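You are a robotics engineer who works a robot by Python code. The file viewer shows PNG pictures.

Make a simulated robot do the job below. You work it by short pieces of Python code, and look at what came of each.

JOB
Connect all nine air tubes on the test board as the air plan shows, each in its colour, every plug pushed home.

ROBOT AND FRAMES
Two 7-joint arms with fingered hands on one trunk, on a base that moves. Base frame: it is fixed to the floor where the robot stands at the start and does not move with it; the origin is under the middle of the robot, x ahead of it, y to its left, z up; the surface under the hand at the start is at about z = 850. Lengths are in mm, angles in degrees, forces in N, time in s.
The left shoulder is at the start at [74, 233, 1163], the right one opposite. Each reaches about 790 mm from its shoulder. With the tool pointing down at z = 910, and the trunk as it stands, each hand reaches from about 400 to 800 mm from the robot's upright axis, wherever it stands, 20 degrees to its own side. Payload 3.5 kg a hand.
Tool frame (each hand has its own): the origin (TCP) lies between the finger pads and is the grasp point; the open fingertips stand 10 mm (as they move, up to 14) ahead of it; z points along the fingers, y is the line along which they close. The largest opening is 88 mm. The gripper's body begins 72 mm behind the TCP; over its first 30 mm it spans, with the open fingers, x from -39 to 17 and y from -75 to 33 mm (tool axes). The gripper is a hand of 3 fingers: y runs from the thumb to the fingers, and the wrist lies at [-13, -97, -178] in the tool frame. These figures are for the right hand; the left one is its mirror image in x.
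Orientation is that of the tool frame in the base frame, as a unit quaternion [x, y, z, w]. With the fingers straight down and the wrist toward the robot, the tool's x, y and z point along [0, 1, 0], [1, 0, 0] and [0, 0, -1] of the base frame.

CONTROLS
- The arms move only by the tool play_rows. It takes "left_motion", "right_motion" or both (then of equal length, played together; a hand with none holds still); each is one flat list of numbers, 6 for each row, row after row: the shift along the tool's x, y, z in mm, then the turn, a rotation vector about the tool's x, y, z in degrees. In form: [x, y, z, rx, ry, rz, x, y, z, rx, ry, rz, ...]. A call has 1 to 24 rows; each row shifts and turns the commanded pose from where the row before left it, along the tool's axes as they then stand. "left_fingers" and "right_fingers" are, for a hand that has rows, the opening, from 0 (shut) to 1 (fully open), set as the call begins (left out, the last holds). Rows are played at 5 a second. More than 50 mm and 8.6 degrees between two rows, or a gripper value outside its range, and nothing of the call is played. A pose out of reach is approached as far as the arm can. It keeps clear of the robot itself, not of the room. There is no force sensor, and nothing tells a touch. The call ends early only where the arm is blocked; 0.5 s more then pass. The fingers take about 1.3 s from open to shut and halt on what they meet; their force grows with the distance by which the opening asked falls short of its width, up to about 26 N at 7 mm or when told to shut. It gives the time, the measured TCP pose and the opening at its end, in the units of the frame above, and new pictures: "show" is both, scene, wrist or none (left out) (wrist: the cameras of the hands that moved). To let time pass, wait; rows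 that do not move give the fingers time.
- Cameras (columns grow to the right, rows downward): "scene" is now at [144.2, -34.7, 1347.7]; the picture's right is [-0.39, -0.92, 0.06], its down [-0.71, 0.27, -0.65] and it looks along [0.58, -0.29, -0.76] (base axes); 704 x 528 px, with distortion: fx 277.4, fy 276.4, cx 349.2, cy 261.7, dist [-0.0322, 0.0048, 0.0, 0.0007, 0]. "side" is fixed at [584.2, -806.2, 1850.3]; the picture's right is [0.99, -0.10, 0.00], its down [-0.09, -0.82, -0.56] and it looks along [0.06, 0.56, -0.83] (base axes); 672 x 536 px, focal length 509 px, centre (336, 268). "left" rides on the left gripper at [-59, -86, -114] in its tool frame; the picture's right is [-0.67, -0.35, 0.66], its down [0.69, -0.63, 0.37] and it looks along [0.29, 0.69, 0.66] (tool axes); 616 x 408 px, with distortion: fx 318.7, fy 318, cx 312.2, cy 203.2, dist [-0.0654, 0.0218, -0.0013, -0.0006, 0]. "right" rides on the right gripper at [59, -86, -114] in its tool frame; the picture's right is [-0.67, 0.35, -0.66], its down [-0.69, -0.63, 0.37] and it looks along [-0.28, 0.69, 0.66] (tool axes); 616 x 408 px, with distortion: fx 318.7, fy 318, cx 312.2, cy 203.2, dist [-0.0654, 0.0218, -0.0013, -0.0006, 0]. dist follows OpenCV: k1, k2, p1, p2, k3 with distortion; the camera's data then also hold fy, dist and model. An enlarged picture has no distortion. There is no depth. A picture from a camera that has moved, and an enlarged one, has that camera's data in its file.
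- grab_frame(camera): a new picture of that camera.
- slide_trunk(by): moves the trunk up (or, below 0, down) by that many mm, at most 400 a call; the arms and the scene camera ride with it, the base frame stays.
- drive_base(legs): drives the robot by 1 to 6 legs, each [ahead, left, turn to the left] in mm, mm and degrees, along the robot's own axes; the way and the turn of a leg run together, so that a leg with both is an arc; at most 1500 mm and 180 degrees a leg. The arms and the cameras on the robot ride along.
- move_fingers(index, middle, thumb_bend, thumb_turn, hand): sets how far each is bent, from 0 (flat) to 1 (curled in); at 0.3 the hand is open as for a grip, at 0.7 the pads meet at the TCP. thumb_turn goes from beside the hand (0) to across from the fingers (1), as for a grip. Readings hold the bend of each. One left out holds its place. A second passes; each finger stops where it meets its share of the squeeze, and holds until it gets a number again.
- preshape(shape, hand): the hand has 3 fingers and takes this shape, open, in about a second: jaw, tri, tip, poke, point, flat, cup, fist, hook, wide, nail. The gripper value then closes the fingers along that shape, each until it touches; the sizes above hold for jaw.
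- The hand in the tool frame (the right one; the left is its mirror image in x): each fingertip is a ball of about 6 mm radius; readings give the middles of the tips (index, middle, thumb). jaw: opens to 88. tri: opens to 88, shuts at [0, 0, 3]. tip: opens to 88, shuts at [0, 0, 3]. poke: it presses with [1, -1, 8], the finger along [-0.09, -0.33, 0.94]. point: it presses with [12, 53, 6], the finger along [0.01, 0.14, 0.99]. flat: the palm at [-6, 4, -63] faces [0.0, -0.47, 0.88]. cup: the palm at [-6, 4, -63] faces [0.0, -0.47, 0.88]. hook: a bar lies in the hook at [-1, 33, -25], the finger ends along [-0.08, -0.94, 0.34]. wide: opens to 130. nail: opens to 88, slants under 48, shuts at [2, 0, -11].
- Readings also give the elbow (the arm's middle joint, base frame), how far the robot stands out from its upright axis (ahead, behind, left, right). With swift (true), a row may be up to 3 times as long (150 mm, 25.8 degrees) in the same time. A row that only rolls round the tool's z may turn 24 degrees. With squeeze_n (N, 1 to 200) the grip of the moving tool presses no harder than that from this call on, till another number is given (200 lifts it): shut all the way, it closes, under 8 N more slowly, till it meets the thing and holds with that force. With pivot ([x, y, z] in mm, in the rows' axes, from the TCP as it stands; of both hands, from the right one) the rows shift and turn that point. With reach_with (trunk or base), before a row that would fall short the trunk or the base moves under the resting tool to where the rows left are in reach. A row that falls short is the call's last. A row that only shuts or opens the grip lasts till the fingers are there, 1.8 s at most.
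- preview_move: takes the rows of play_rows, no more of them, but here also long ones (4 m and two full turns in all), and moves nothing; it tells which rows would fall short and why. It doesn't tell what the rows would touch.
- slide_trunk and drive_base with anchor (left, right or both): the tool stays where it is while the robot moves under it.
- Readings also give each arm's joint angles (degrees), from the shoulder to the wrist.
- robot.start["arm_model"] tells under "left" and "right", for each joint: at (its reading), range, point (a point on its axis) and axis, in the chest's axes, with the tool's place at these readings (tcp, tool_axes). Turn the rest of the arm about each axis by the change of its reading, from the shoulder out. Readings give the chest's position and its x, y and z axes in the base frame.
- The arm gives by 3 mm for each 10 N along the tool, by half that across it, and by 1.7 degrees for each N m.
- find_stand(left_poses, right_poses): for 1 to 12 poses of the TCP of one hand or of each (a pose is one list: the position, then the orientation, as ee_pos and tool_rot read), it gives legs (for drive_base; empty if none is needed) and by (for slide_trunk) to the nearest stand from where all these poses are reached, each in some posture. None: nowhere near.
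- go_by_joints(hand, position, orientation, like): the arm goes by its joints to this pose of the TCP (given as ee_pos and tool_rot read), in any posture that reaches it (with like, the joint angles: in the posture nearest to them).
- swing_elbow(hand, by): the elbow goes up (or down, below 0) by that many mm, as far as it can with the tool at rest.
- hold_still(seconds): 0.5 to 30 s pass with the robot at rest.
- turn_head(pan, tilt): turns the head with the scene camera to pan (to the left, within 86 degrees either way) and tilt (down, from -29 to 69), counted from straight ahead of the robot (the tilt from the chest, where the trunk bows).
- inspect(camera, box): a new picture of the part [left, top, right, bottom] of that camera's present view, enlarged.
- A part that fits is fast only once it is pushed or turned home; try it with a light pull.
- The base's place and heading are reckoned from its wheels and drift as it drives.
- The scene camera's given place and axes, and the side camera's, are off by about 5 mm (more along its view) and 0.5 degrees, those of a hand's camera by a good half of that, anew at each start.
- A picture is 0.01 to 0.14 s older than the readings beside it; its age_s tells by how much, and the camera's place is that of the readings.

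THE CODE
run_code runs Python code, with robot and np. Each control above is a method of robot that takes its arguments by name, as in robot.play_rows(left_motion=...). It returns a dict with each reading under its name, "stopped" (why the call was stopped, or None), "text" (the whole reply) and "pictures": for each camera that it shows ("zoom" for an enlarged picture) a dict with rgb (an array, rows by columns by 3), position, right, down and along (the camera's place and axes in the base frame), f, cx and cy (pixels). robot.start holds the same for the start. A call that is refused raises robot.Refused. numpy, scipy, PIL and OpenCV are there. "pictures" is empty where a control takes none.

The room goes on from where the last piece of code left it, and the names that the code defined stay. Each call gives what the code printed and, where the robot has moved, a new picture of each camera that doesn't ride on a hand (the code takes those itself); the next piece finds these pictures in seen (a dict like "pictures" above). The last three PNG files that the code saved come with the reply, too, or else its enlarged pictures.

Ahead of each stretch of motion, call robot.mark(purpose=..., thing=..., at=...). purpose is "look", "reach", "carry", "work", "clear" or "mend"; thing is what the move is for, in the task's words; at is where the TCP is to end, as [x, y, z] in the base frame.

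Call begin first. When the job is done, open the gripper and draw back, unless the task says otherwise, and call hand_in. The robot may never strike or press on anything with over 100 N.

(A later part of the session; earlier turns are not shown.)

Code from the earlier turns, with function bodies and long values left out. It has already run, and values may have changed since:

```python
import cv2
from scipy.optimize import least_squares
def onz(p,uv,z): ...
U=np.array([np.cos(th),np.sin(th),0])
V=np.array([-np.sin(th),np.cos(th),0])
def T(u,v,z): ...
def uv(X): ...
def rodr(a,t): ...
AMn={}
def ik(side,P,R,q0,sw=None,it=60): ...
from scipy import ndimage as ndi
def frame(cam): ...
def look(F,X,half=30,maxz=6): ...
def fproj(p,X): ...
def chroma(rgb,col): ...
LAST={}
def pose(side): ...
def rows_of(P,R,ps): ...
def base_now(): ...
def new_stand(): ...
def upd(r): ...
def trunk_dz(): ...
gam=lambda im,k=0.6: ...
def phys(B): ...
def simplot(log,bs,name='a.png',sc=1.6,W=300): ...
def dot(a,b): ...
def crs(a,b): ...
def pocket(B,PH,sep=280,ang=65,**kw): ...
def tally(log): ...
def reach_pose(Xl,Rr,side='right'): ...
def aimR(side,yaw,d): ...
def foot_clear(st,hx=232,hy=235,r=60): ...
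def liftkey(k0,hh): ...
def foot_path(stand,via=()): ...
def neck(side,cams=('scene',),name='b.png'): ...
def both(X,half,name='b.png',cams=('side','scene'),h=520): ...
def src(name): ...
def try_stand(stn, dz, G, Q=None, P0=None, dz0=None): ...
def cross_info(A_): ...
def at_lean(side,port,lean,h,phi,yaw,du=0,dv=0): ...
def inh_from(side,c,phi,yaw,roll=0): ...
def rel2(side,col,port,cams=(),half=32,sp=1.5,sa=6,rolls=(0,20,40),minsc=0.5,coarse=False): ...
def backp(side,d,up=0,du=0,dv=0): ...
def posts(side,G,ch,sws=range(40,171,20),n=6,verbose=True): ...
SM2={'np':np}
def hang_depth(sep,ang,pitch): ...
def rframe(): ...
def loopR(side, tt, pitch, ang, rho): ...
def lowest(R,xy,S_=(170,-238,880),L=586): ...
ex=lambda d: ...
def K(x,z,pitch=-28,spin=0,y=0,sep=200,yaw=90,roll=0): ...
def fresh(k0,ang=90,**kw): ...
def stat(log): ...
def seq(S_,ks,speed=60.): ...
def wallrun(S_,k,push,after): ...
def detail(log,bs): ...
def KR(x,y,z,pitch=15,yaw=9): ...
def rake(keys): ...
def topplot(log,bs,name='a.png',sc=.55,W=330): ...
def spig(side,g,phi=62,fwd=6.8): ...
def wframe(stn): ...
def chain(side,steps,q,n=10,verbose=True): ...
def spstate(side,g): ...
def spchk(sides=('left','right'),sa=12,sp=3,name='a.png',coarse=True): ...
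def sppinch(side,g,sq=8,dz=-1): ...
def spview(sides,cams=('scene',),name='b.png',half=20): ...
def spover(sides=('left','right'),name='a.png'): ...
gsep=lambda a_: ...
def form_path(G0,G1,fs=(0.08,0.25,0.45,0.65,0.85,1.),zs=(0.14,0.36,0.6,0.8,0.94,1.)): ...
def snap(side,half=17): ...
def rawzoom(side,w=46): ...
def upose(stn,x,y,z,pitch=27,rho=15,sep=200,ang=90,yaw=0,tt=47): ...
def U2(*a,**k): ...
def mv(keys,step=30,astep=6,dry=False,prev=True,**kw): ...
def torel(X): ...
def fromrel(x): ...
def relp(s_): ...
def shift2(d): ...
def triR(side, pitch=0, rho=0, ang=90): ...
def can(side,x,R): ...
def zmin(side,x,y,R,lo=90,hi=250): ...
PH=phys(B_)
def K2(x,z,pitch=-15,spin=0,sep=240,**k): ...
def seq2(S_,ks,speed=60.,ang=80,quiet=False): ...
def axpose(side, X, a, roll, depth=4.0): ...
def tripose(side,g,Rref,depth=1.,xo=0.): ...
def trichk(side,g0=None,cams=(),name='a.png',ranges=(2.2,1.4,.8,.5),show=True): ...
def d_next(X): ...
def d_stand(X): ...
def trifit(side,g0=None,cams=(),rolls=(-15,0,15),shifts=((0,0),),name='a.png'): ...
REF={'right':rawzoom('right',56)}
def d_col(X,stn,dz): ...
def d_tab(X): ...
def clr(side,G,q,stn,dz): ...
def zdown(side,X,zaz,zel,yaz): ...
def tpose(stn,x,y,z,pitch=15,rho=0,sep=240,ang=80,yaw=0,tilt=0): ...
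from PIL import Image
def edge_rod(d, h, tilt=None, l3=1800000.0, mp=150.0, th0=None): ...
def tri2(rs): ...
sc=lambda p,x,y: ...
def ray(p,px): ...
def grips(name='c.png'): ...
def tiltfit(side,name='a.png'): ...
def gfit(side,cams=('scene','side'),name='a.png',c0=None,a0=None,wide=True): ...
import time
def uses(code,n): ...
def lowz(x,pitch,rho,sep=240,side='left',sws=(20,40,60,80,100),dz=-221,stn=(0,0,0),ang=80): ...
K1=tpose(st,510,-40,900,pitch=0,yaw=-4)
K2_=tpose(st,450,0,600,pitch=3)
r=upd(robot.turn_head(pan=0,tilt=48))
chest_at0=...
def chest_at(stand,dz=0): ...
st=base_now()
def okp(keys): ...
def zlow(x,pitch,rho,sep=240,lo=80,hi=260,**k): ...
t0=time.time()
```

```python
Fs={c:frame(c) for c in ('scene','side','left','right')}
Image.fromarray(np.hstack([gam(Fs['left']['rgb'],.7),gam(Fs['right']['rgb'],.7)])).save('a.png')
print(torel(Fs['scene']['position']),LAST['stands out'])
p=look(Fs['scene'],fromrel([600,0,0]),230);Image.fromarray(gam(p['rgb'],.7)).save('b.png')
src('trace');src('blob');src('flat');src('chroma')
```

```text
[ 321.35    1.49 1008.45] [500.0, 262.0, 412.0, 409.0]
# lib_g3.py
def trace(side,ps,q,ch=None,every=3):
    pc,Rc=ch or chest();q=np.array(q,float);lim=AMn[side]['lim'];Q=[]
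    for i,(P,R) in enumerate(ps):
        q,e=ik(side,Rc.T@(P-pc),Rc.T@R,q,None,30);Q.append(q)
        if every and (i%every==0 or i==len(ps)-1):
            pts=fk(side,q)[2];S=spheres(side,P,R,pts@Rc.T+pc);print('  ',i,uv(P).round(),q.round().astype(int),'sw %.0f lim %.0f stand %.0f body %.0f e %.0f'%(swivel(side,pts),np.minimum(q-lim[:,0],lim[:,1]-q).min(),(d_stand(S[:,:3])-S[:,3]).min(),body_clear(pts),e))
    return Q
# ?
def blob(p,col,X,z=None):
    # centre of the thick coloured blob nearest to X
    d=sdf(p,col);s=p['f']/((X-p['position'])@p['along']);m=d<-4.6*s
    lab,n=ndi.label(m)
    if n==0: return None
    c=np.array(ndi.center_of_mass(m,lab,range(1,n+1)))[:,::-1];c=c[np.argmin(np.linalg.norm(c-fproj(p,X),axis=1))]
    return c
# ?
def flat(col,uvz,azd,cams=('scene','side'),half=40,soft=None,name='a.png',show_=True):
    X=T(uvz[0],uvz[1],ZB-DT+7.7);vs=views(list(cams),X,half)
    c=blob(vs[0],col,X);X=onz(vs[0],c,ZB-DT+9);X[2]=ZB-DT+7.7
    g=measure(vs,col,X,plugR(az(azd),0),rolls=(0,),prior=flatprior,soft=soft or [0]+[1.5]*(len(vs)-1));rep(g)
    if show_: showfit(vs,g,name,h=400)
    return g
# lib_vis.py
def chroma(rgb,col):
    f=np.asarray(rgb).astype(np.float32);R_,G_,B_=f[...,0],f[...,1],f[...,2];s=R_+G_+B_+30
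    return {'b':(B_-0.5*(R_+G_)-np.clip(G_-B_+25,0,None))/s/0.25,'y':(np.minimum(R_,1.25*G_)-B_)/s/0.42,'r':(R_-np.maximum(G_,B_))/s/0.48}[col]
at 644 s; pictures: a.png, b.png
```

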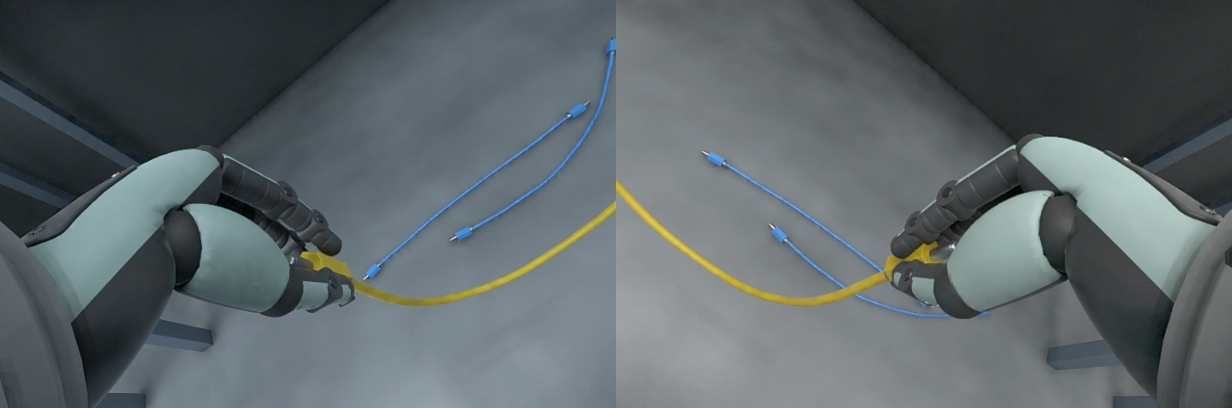

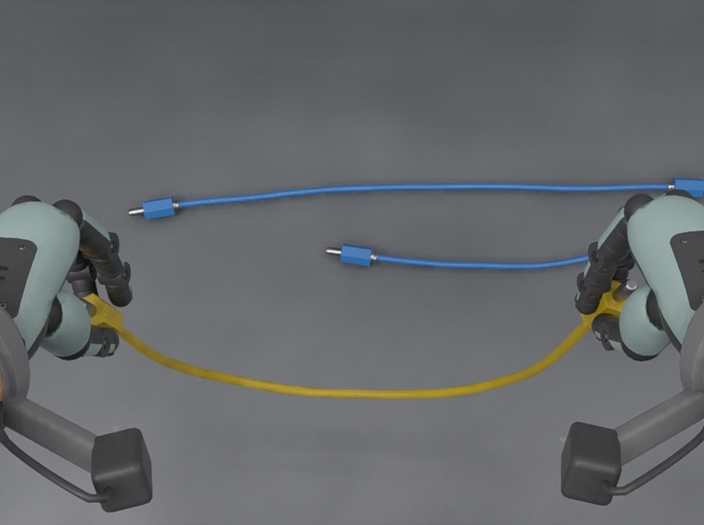

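```python
from scipy.interpolate import CubicSpline
from scipy.spatial import cKDTree
def ridge(p,col,thr=.35):
    ch=cv2.GaussianBlur(chroma(p['rgb'],col),(0,0),.8);m=ch>thr;d=ndi.gaussian_filter(ndi.distance_transform_edt(m),1.);gy,gx=np.gradient(d);hyy,hyx=np.gradient(gy);hxy,hxx=np.gradient(gx)
    tr=(hxx+hyy)/2;l=tr-np.sqrt(((hxx-hyy)/2)**2+hxy**2);an=.5*np.arctan2(2*hxy,hxx-hyy)+np.pi/2;nx,ny=np.cos(an),np.sin(an);t=-(gx*nx+gy*ny)/np.minimum(l,-1e-3)
    k=m&(l<-.08)&(np.abs(t)<.6);y,x=np.nonzero(k);return np.c_[x+t[k]*nx[k],y+t[k]*ny[k]],d[k]
HEXC={'left':np.array([3.4,-1,3.]),'right':np.array([-3.2,.4,6.6])}
def allviews(X,half=200):
    Fs={c:frame(c) for c in ('scene','side','left','right')};vs=[Fs['left'],Fs['right']]
    for c in ('scene','side'):
        p=look(Fs[c],X,half)
        if p is not None: vs.append(p)
    return vs
def loopfit(vs,x0=None,verbose=True):
    E={s_:pose(s_)[0]+pose(s_)[1]@HEXC[s_] for s_ in HEXC};Zs={s_:pose(s_)[1][:,2] for s_ in HEXC};n=11;s=np.linspace(0,1,n);ss=np.linspace(0,1,61)
    if x0 is None:
        k=420;t=s[:,None];x0=(1-t)**3*E['left']+3*(1-t)**2*t*(E['left']+Zs['left']*k*.6)+3*(1-t)*t*t*(E['right']+Zs['right']*k*.6)+t**3*E['right'];x0[:,2]=np.maximum(x0[:,2],3)
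        c=CubicSpline(s,x0)(ss);a=np.r_[0,np.cumsum(np.linalg.norm(np.diff(c,axis=0),axis=1))];x0=CubicSpline(a/a[-1],c)(s)
    D=[]
    for p in vs:
        q,w=ridge(p,'y');D.append((p,cKDTree(q) if len(q)>10 else None,q))
    x=x0.copy();x[0]=E['left'];x[-1]=E['right']
    for scl in (25,10,4,1.5):
      for it in range(3):
        c=CubicSpline(s,x)(ss);M=[]
        for p,tr_,q in D:
            if tr_ is None: continue
            u_=fproj(p,c);dep=(c-p['position'])@p['along'];k=dep/p['f'];H_,W_=p['rgb'].shape[:2];d,i=tr_.query(u_);tg=np.gradient(u_,axis=0);nn=np.c_[-tg[:,1],tg[:,0]]/(np.linalg.norm(tg,axis=1)[:,None]+1e-9)
            ok=(dep>30)&(u_[:,0]>2)&(u_[:,0]<W_-2)&(u_[:,1]>2)&(u_[:,1]<H_-2)&(d*k<3*scl)&(ss>.06)&(ss<.94)&(np.abs(((q[i]-u_)*np.c_[nn[:,1],-nn[:,0]]).sum(1))*k<max(2,scl))
            M.append((p,ok,q[i],nn,k*{'side':.15,'scene':.5}.get(p['cam'],1)))
        def res(y):
            X=x.copy();X[1:-1]=y.reshape(-1,3);c=CubicSpline(s,X)(ss);o=np.concatenate([(((fproj(p,c)-q)*nn).sum(1)*k)[ok] for p,ok,q,nn,k in M]);o=np.sign(o)*scl*np.sqrt(np.log1p((o/scl)**2))
            l=np.linalg.norm(np.diff(c[::3],axis=0),axis=1);return np.r_[o,(l-478/20)*.7,np.diff(X,4,axis=0).ravel()*.05,np.minimum(0,c[:,2]+2)]
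        x[1:-1]=least_squares(res,x[1:-1].ravel(),max_nfev=8).x.reshape(-1,3)
    c=CubicSpline(s,x)(ss);r_=torel(c)
    if verbose: print('loop (robot frame):',[r_[i].round().astype(int).tolist() for i in (0,10,20,25,30,35,40,50,60)],'seen',[int(m[1].sum()) for m in M])
    return c,x
def drawv(vs,curves,name='a.png',h=400,cols=((0,255,0),(255,0,255),(255,255,255))):
    ims=[]
    for p in vs:
        im=np.ascontiguousarray(gam(p['rgb'],.7)).copy()
        for c,col in zip(curves,cols):
            for X,q in zip(c,fproj(p,c)):
                if (X-p['position'])@p['along']>30 and np.abs(q).max()<2000: cv2.circle(im,(int(round(q[0])),int(round(q[1]))),1,col,-1)
        ims.append(cv2.resize(im,(616,440)))
    while len(ims)%2: ims.append(ims[0]*0)
    Image.fromarray(np.vstack([np.hstack(ims[i:i+2]) for i in range(0,len(ims),2)])).save(name)
def floorplugs(p,z=7.5):
    ch=cv2.GaussianBlur(chroma(p['rgb'],'b'),(0,0),.8);d=ndi.distance_transform_edt(ch>.35);k=(p['position'][2]-z)/p['f']/abs(p['along'][2]);lab,n=ndi.label(d*k>5.2);out=[]
    for i in range(1,n+1):
        y,x=np.nonzero(lab==i)
        if len(x)*k*k<15: continue
        P_=np.array([onz(p,(a,b),z) for a,b in zip(x,y)]);c=P_.mean(0);a=np.linalg.svd(P_-c)[2][0];q,_=ridge(p,'b');Q=np.array([onz(p,v,z) for v in q[np.linalg.norm(q-[x.mean(),y.mean()],axis=1)*k<60]]);dd=np.linalg.norm(Q-c,axis=1);m=(dd>22)&(dd<42)
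        if m.any(): a=c-Q[m].mean(0);a/=np.linalg.norm(a)
        out.append((c,a));print('  plug rel',torel(c).round(),'uv',uv(c).round(),'nose az %.0f'%np.degrees(np.arctan2(a@V,a@U)))
    return out
vs=allviews(fromrel([500,0,150]),260);LC,LX=loopfit(vs);drawv(vs,[LC]);PL=floorplugs(vs[2])
```

```text
loop (robot frame): [[448, 123, 457], [443, 109, 380], [441, 72, 312], [439, 40, 289], [437, 2, 280], [436, -36, 287], [435, -67, 310], [439, -103, 378], [449, -122, 453]] seen [35, 36, 53, 50]
  plug rel [ 667. -304.    7.] uv [-326. -254.    7.] nose az -31
  plug rel [650. 174.   8.] uv [-340.  224.    8.] nose az 99
  plug rel [606.  -2.   7.] uv [-385.   49.    7.] nose az 82
at 644 s; pictures: a.png
```

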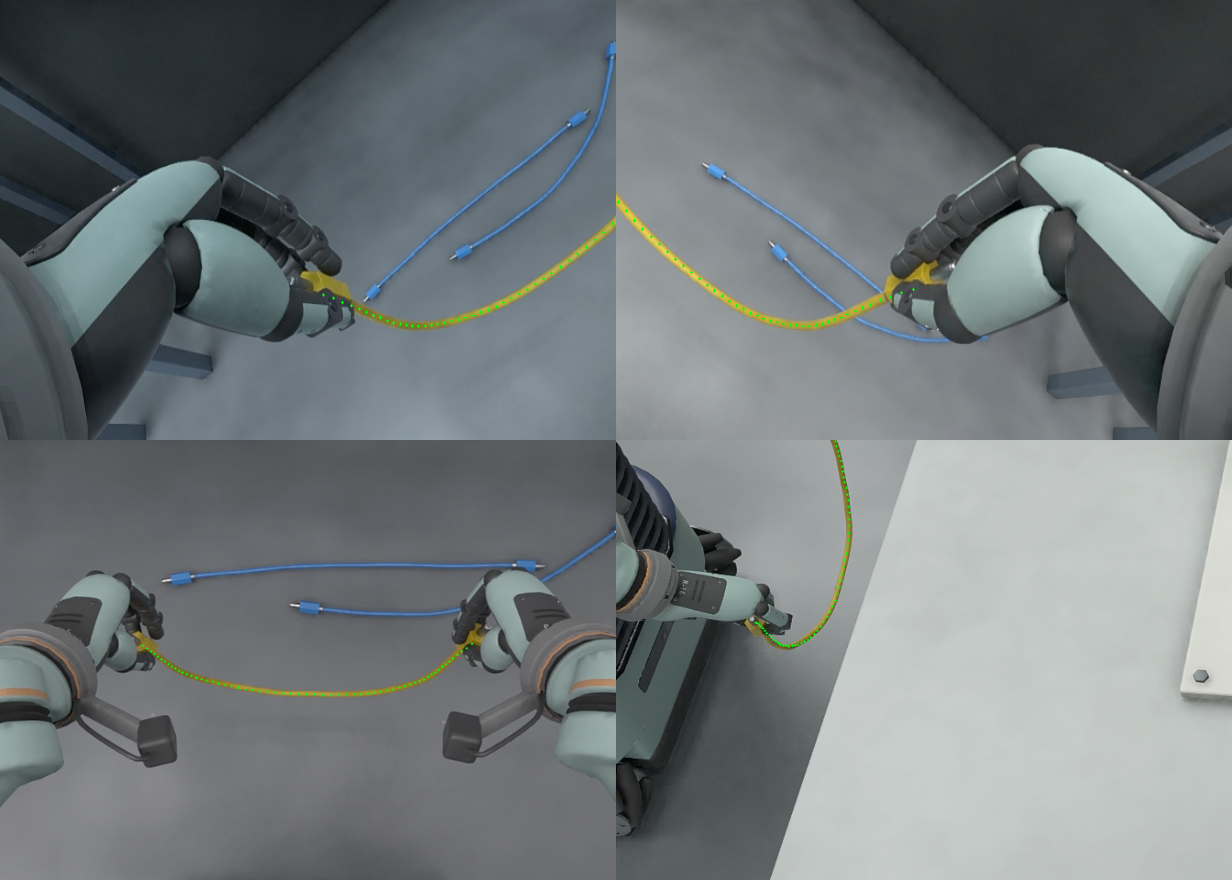

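```python
def rake2(x0,y0,z,pitch,drift,dist=(100,200,300),sep=240):
    f=np.array([-.14,.99]);l=np.array([.99,.14]);c=np.array([x0,y0]);kk=lambda c,z:K(c[0],z,pitch=pitch,y=c[1],yaw=8,sep=sep)
    keys=[kk(c,170),kk(c,z)]+[kk(c+f*d-l*d*drift,z) for d in dist]
    S_=SM2['newU'](keys[0],80,**{**PH,'win':(5,19)});Fm=S_.F.copy();Fm[...,1]*=-1;S_.F=Fm;S_.pre=-SM2['rodF'](S_.F,S_.LF,S_.kbF,0.)
    log=SM2['run'](S_,keys,sep,80,90.);print('start',x0,y0,'z',z,'pitch',pitch,'drift',drift)
    for l_ in log:
        a_=np.degrees(np.arctan2(l_[2][:,1],l_[2][:,0]))+82;print('   plug y',np.percentile(l_[1][:,1],[10,50,90]).round(),'x',np.median(l_[1][:,0]).round(),'nose az',np.percentile(a_,[10,50,90]).round(),'apex',np.median(l_[3][:,12],0).round(),'under',sum(len(u)>0 for u in l_[0]))
    return S_,log
t0=time.time()
A1=rake2(-10,-10,115,-8,0.15);A2=rake2(-10,-10,115,-8,0.4);A3=rake2(-10,-60,115,8,0.3);print(time.time()-t0)
topplot(A2[1],[0,1,2,3],'a.png')
```

```text
start -10 -10 z 115 pitch -8 drift 0.15
   plug y [0. 0. 0.] x -0.0 nose az [82. 82. 82.] apex [ -7. -31.   3.] under 0
   plug y [2. 2. 3.] x -0.0 nose az [85. 86. 87.] apex [-18. -19.   3.] under 0
   plug y [85. 88. 98.] x -27.0 nose az [102. 108. 112.] apex [-45.  70.  11.] under 0
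   plug y [162. 178. 180.] x -72.0 nose az [123. 127. 132.] apex [-86. 160.  13.] under 0
start -10 -10 z 115 pitch -8 drift 0.4
   plug y [0. 0. 0.] x -0.0 nose az [82. 82. 82.] apex [ -7. -31.   3.] under 0
   plug y [2. 3. 5.] x -1.0 nose az [84. 85. 86.] apex [-38. -20.   3.] under 0
   plug y [-0.  6. 98.] x -1.0 nose az [ 81.  84. 124.] apex [-98.  73.   3.] under 0
   plug y [ -0.   6. 181.] x -1.0 nose az [ 81.  84. 143.] apex [-152.  166.    3.] under 0
start -10 -60 z 115 pitch 8 drift 0.3
   plug y [0. 0. 0.] x -0.0 nose az [82. 82. 82.] apex [-13. -39.   3.] under 0
   plug y [0. 0. 0.] x -0.0 nose az [82. 82. 82.] apex [-16. -46.   4.] under 0
   plug y [-0.  3. 64.] x -0.0 nose az [ 81.  83. 108.] apex [-80.  33.   3.] under 0
   plug y [ -0.   3. 148.] x -0.0 nose az [ 81.  83. 137.] apex [-123.  128.    3.] under 0
56.385873556137085
at 644 s; pictures: a.png
```

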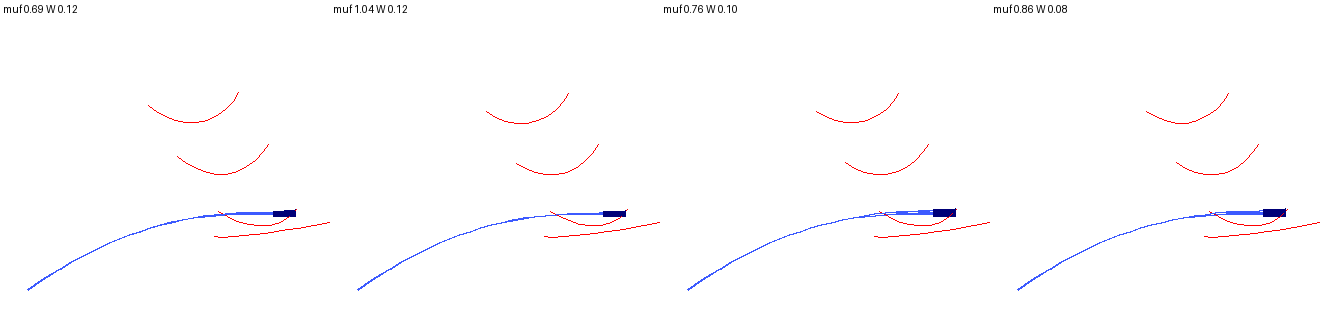

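```python
st=base_now();REF['left']=rawzoom('left',56);REF['right']=rawzoom('right',56)
robot.mark(purpose='mend',thing='fallen blue tube: set the loop down behind its plug',at=[float(v) for v in fromrel([612,112,135])])
mv([tpose(st,420,0,215,pitch=-8,rho=10)],step=35)
vs=allviews(fromrel([500,0,50]),230);LC,LX=loopfit(vs);ap=torel(LC[30]);PL=floorplugs(vs[2]);b1=min(PL,key=lambda p:np.linalg.norm(p[0]-T(-385,49,7)))
d=torel(b1[0])+[33,-8,0]-ap;print(d)
assert 150<d[0]<240 and abs(d[1])<40 and ap[2]>22
r=upd(robot.drive_base(legs=[[float(d[0]),float(d[1]),0]]));new_stand();st=base_now();print(st)
vs=allviews(fromrel([440,0,30]),170);LC,LX=loopfit(vs);drawv(vs,[LC]);PL=floorplugs(vs[2])
```

```text
8 rows; preview: every row is in reach
left fingertips at the last pose, as now bent (base frame): [[85.0, 264.0, 216.0], [89.0, 281.0, 214.0], [65.0, 277.0, 211.0]]
right fingertips at the last pose, as now bent (base frame): [[54.0, 39.0, 216.0], [65.0, 26.0, 214.0], [42.0, 31.0, 214.0]]
left t 646.2 pinch [415.8 121.5 226. ] miss [ 0.7  0.7 -0.5] 0.3 deg grip 8.2 q [ 17  12 -26  71 -44 -13  73]
right t 646.2 pinch [ 414.8 -122.9  226.5] miss [-0.6 -2.2 -0. ] 0.2 deg grip 0.0 q [ 17  12 -24  72 -39 -12  66]
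loop (robot frame): [[420, 124, 214], [431, 112, 137], [438, 73, 69], [438, 41, 46], [438, 3, 36], [435, -35, 44], [430, -67, 67], [424, -106, 135], [421, -125, 211]] seen [38, 41, 52, 2]
  plug rel [ 666. -301.    8.] uv [-327. -251.    8.] nose az -19
  plug rel [650. 173.   8.] uv [-340.  224.    8.] nose az 99
  plug rel [606.  -2.   8.] uv [-385.   49.    8.] nose az 82
[200.87 -13.   -28.95]
[-789.81   43.74   -0.66]
loop (robot frame): [[425, 124, 213], [435, 111, 136], [442, 73, 68], [442, 40, 46], [442, 2, 37], [439, -36, 45], [435, -68, 67], [430, -107, 134], [428, -126, 210]] seen [38, 41, 53]
  plug rel [407.  11.   8.] uv [-382.   50.    8.] nose az 82
at 648 s; pictures: scene, side, a.png
```

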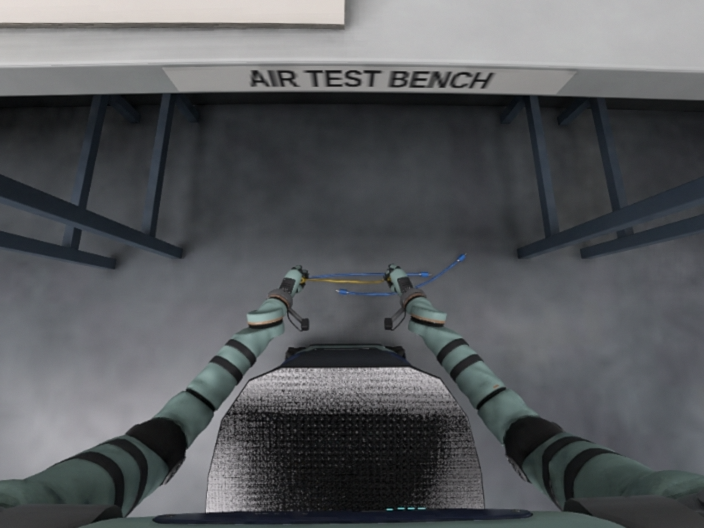

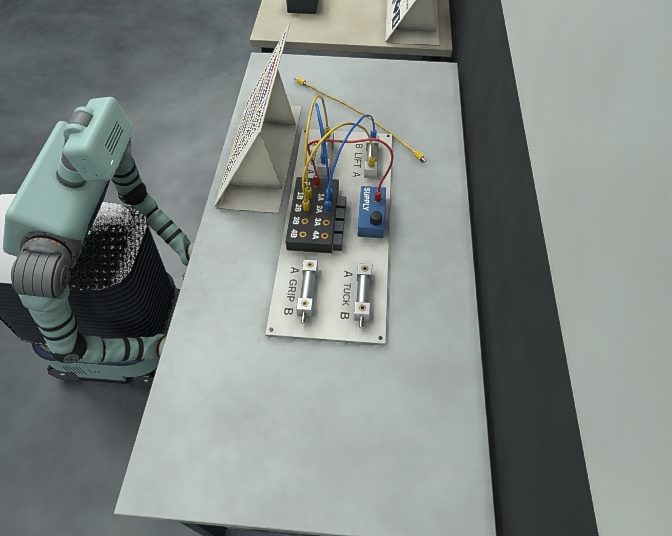

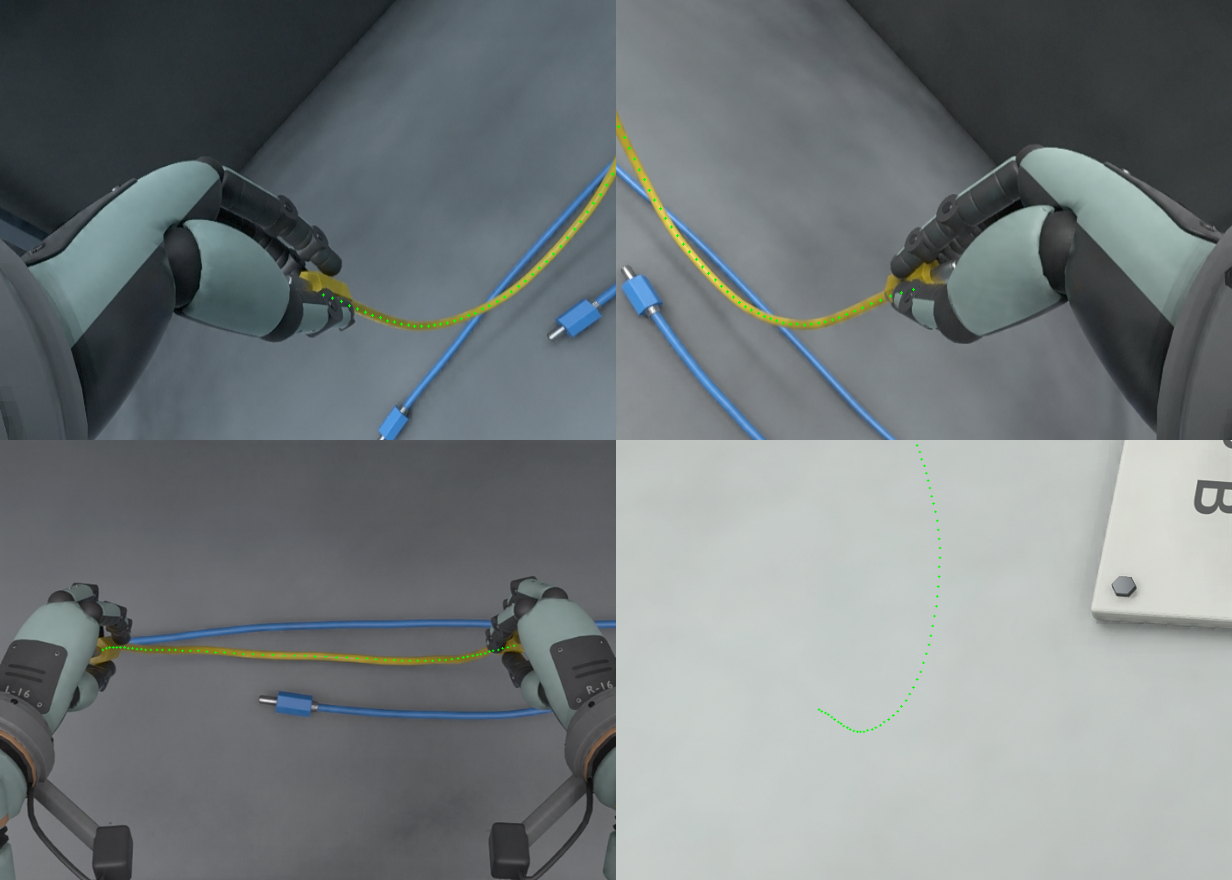

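```python
st=base_now()
keys=[tpose(st,424,0,176,pitch=-7,rho=10),tpose(st,412,0,148,pitch=-4,rho=10),tpose(st,380,0,132,pitch=-2,rho=10)]
print(okp(keys))
robot.mark(purpose='mend',thing='fallen blue tube: rake its plug out from the bench',at=[float(v) for v in fromrel([200,100,135])])
if okp(keys)[0]:
    mv(keys,step=18)
    vs=allviews(fromrel([420,0,30]),170);LC,LX=loopfit(vs);drawv(vs[:3],[LC]);PL=floorplugs(vs[2]);grips()
```

```text
(True, 'every row is in reach\nleft fingertips at the last pose, as now bent (base frame): [[244.0, 234.0, 133.0], [247.0, 251.0, 131.0], [224.0, 247.0, 130.0]]\nright fingertips at the last pose, as now bent (base frame): [[213.0, 13.0, 134.0], [224.0, 0.0, 130.0], [202.0, 5.0, 133.0]]')
7 rows; preview: every row is in reach
left fingertips at the last pose, as now bent (base frame): [[244.0, 234.0, 133.0], [247.0, 251.0, 131.0], [224.0, 247.0, 130.0]]
right fingertips at the last pose, as now bent (base frame): [[212.0, 13.0, 134.0], [224.0, 0.0, 130.0], [202.0, 5.0, 133.0]]
left t 651.8 pinch [376.3 122.1 144. ] miss [-0.1  1.5  0. ] 0.2 deg grip 8.3 q [ 32  14 -52  40 -91 -23 153]
right t 651.8 pinch [ 377. -121.  143.] miss [ 0.4 -0.3 -1. ] 0.4 deg grip 0.0 q [ 31  13 -48  40 -96 -21 154]
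loop (robot frame): [[380, 125, 131], [391, 124, 53], [431, 82, 5], [442, 45, 1], [443, 4, 2], [435, -34, 3], [418, -70, 4], [382, -117, 49], [382, -123, 127]] seen [43, 44, 51]
  plug rel [450. 186.   8.] uv [-338.  225.    8.] nose az 99
  plug rel [408.  10.   8.] uv [-382.   50.    8.] nose az 82
left 8.3 [0.66, 0.68, 0.7, 1.0] [[-7.4, 10.4, 4.3], [9.8, 8.0, 2.8], [0.0, -12.8, 4.1]]
right 0.0 [0.7, 0.63, 0.66, 1.0] [[8.4, 3.1, 2.9], [-7.3, 13.2, 4.5], [-1.4, -8.3, 1.6]]
at 654 s; pictures: scene, side, a.png, c.png
```

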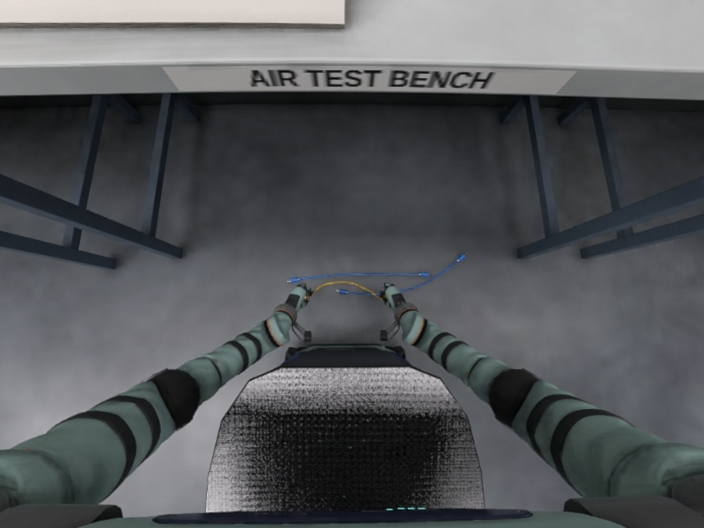

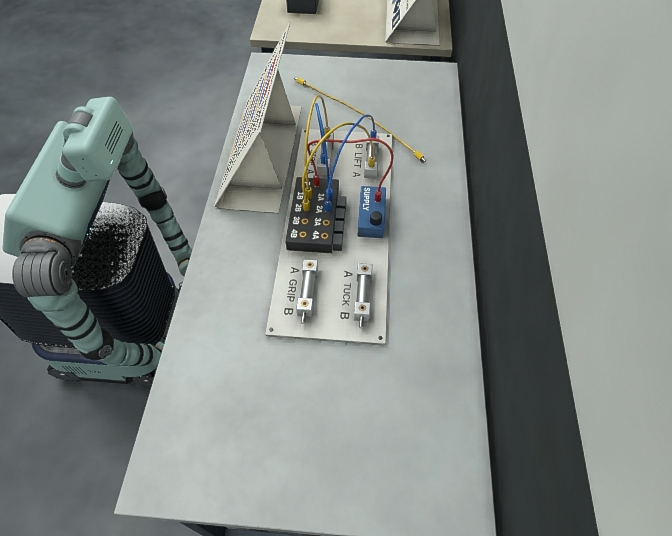

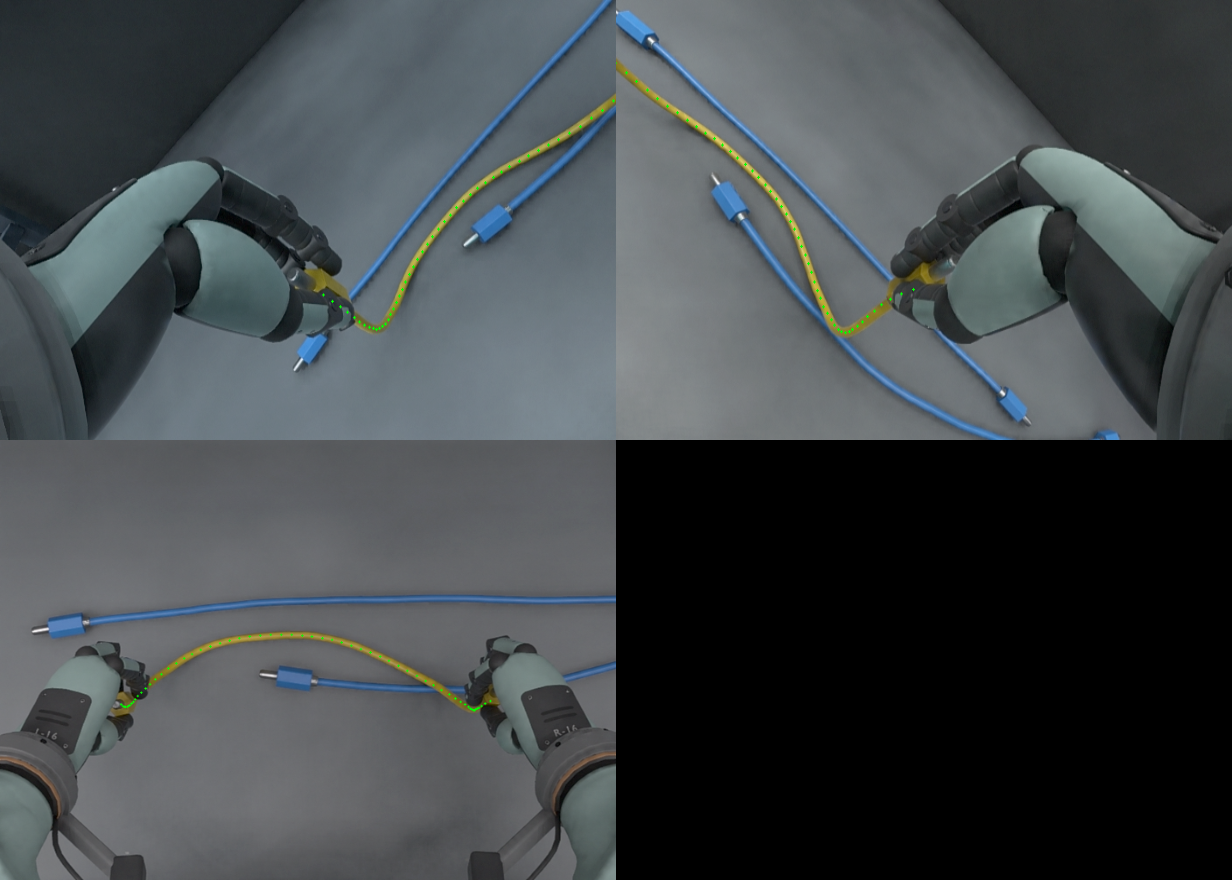

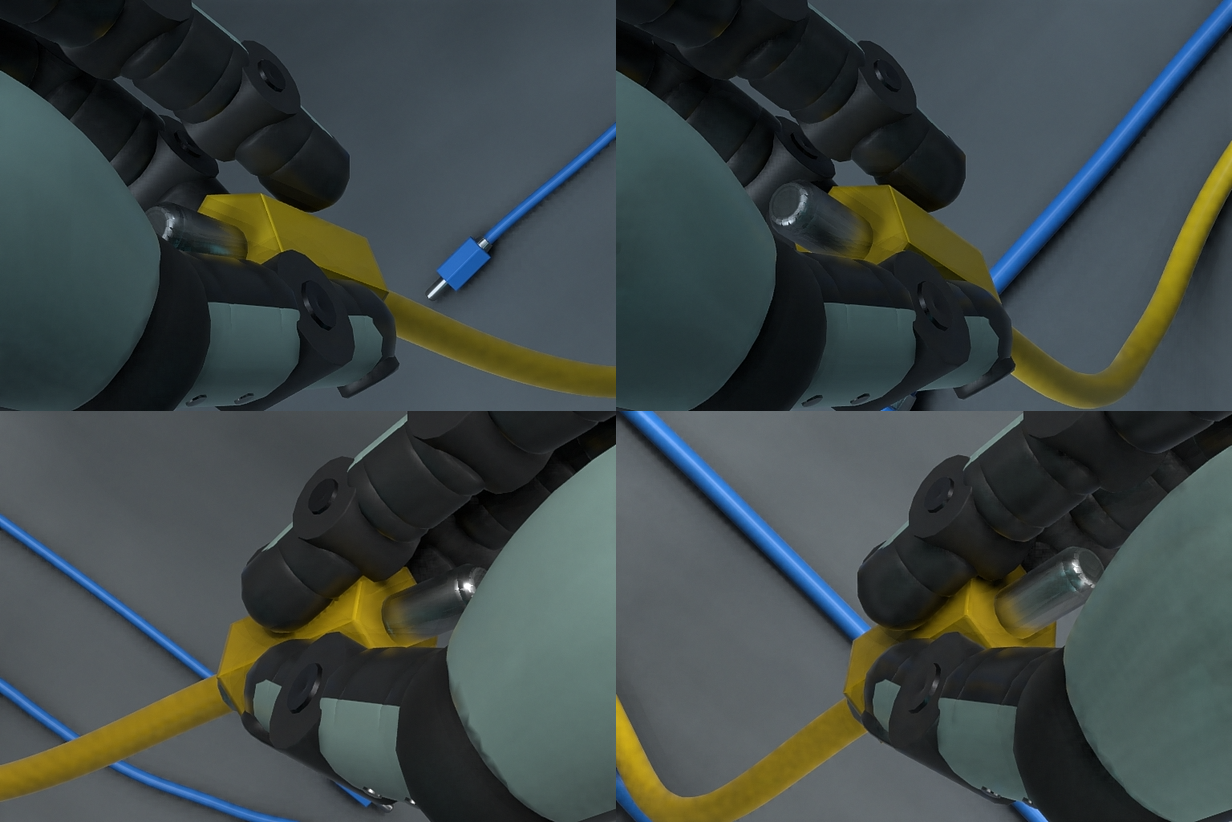

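```python
r=upd(robot.drive_base(legs=[[-150.,-8.,0]]));new_stand();st=base_now();print(st,LAST['time_s'])
vs=allviews(fromrel([440,0,30]),170);LC,LX=loopfit(vs);drawv(vs[:3],[LC]);PL=floorplugs(vs[2]);grips()
```

```text
[-942.58   34.71   -0.46] 655.5
loop (robot frame): [[380, 126, 131], [401, 107, 57], [453, 67, 14], [475, 36, 7], [487, -3, 8], [480, -39, 12], [456, -70, 18], [399, -106, 55], [382, -121, 128]] seen [47, 48, 51]
  plug rel [623. -79.   8.] uv [-320.  -49.    8.] nose az -84
  plug rel [ 623. -217.    7.] uv [-322. -187.    7.] nose az -82
  plug rel [601. 196.   8.] uv [-340.  226.    8.] nose az 99
  plug rel [462.   1.   8.] uv [-480.   32.    8.] nose az 118
left 8.4 [0.66, 0.68, 0.7, 1.0] [[-7.4, 10.4, 4.3], [9.8, 8.0, 2.8], [0.0, -12.8, 4.1]]
right 0.0 [0.7, 0.61, 0.66, 1.0] [[6.0, 3.6, 2.2], [-6.4, 13.3, 5.1], [-1.3, -7.5, 1.1]]
at 661 s; pictures: scene, side, a.png, c.png
```

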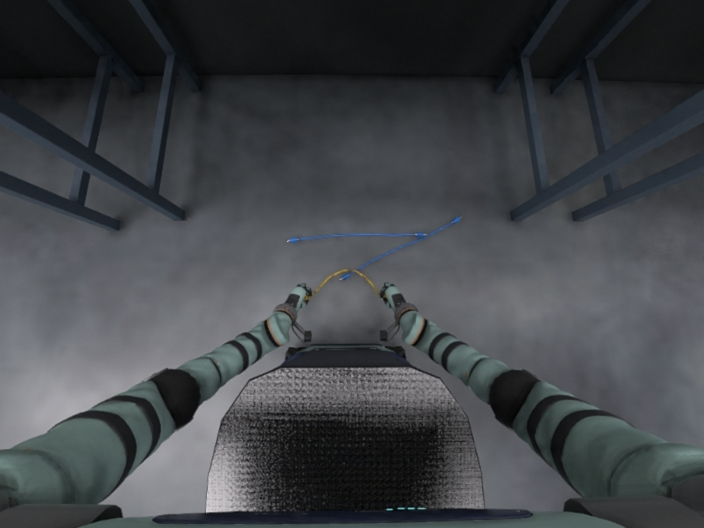

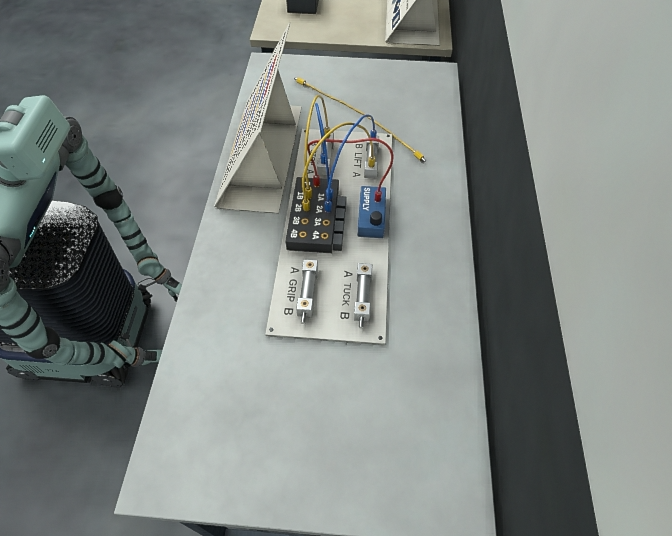

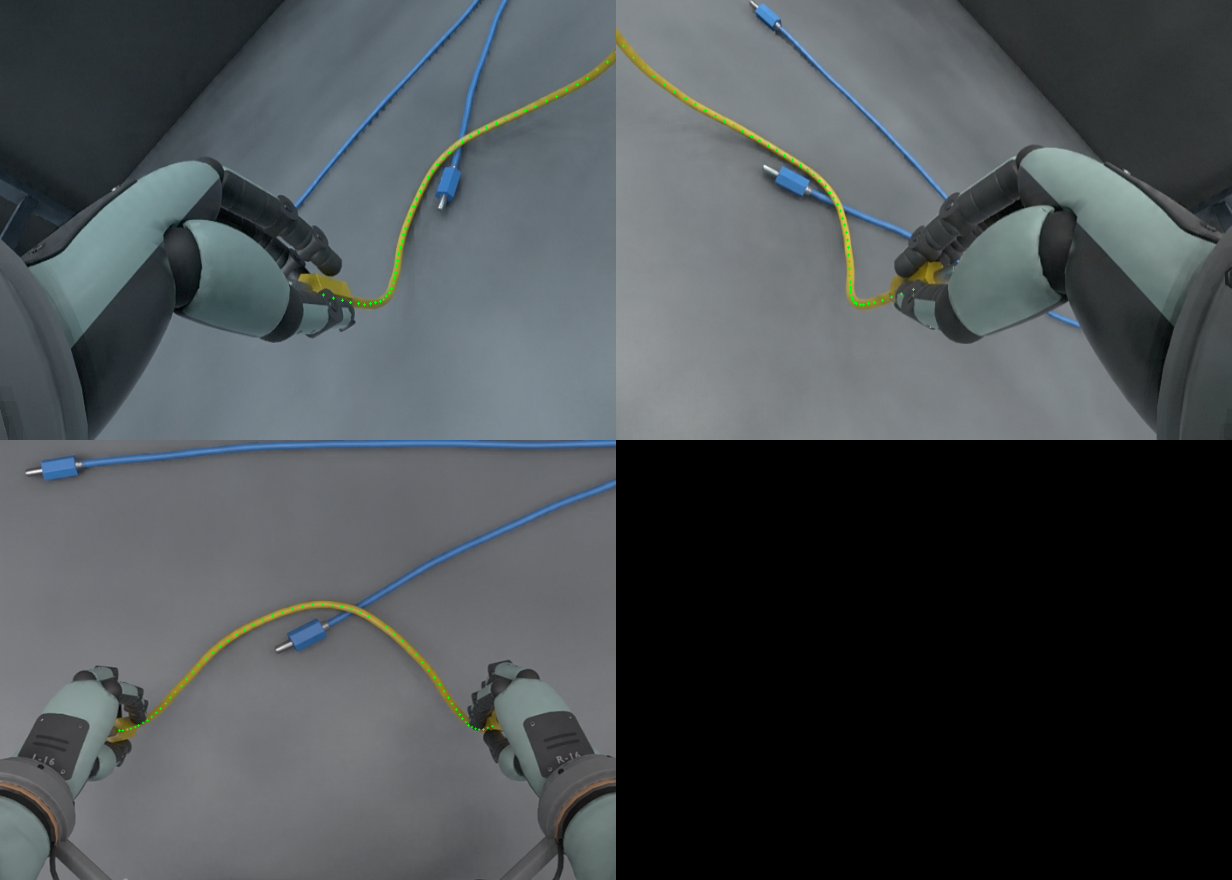

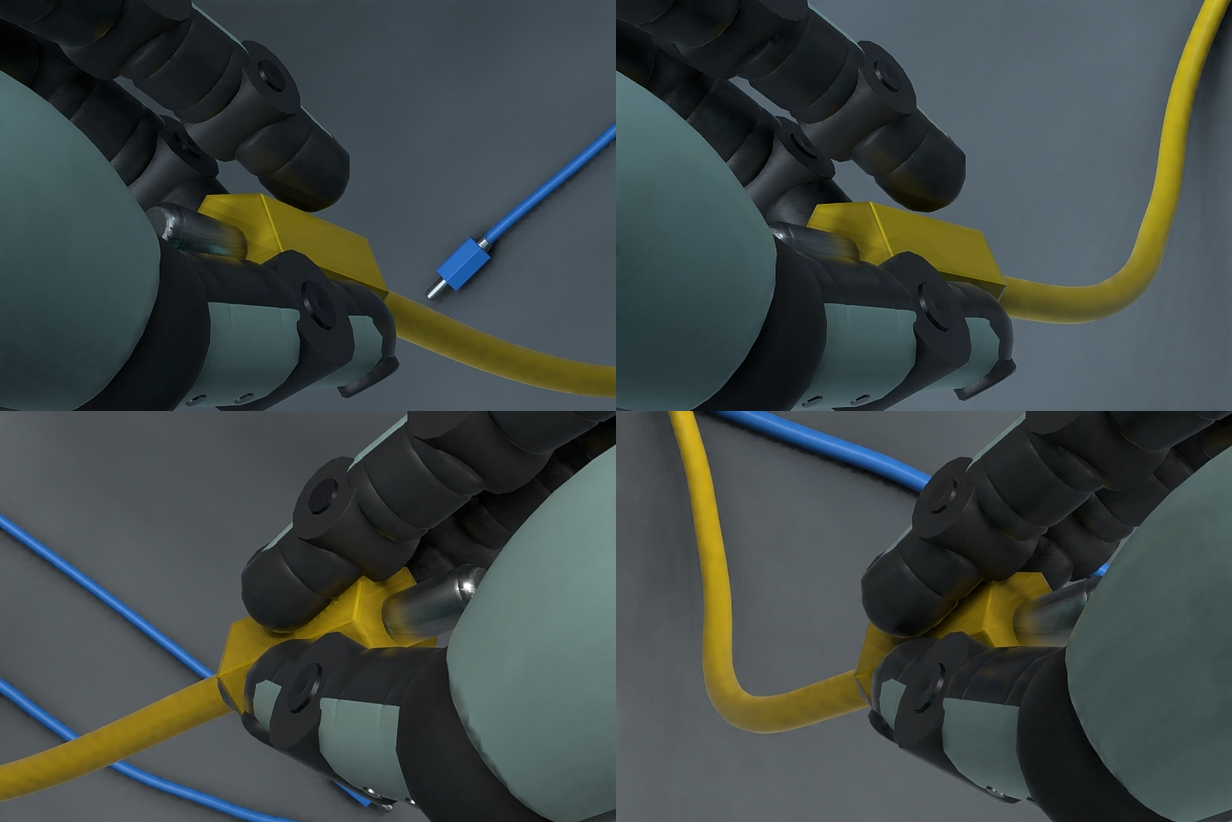

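```python
r=upd(robot.drive_base(legs=[[-115.,-18.,0]]));new_stand();st=base_now();print(st,LAST['time_s'])
mv([tpose(st,415,0,165,pitch=-2,rho=10),tpose(st,440,0,235,pitch=3,rho=10)],step=25)
grips()
vs=allviews(fromrel([500,-30,30]),260);LC,LX=loopfit(vs);drawv(vs[:3],[LC]);PL=floorplugs(vs[2])
```

```text
[-1060.74    20.41    -0.16] 664.8
6 rows; preview: every row is in reach
left fingertips at the last pose, as now bent (base frame): [[29.0, 235.0, 233.0], [32.0, 252.0, 231.0], [9.0, 248.0, 232.0]]
right fingertips at the last pose, as now bent (base frame): [[0.0, 14.0, 236.0], [13.0, 1.0, 232.0], [-10.0, 5.0, 237.0]]
left t 667.7 pinch [436.4 122.2 247.3] miss [-0.5  1.8  0. ] 0.3 deg grip 8.4 q [ 33  32 -54  80  -9 -36  88]
right t 667.7 pinch [ 435.6 -119.8  248.4] miss [-1.4  1.1  1.1] 0.2 deg grip 0.0 q [ 32  31 -52  81  -7 -36  84]
left 8.4 [0.66, 0.68, 0.7, 1.0] [[-7.4, 10.4, 4.3], [9.8, 8.0, 2.8], [0.0, -12.8, 4.1]]
right 0.0 [0.71, 0.6, 0.66, 1.0] [[7.3, 2.7, 3.4], [-6.5, 15.8, 5.3], [-1.4, -6.8, 0.8]]
loop (robot frame): [[439, 125, 234], [440, 106, 157], [440, 67, 89], [438, 36, 66], [437, -2, 56], [435, -41, 63], [432, -72, 85], [433, -109, 154], [439, -122, 232]] seen [40, 45, 53, 39]
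  plug rel [ 782. -383.    8.] uv [-280. -365.    8.] nose az -57
  plug rel [ 736. -267.    7.] uv [-325. -248.    7.] nose az 13
  plug rel [719. 208.   8.] uv [-341.  226.    8.] nose az 100
  plug rel [483. -16.   7.] uv [-578.    3.    7.] nose az 138
at 668 s; pictures: scene, side, c.png, a.png
```

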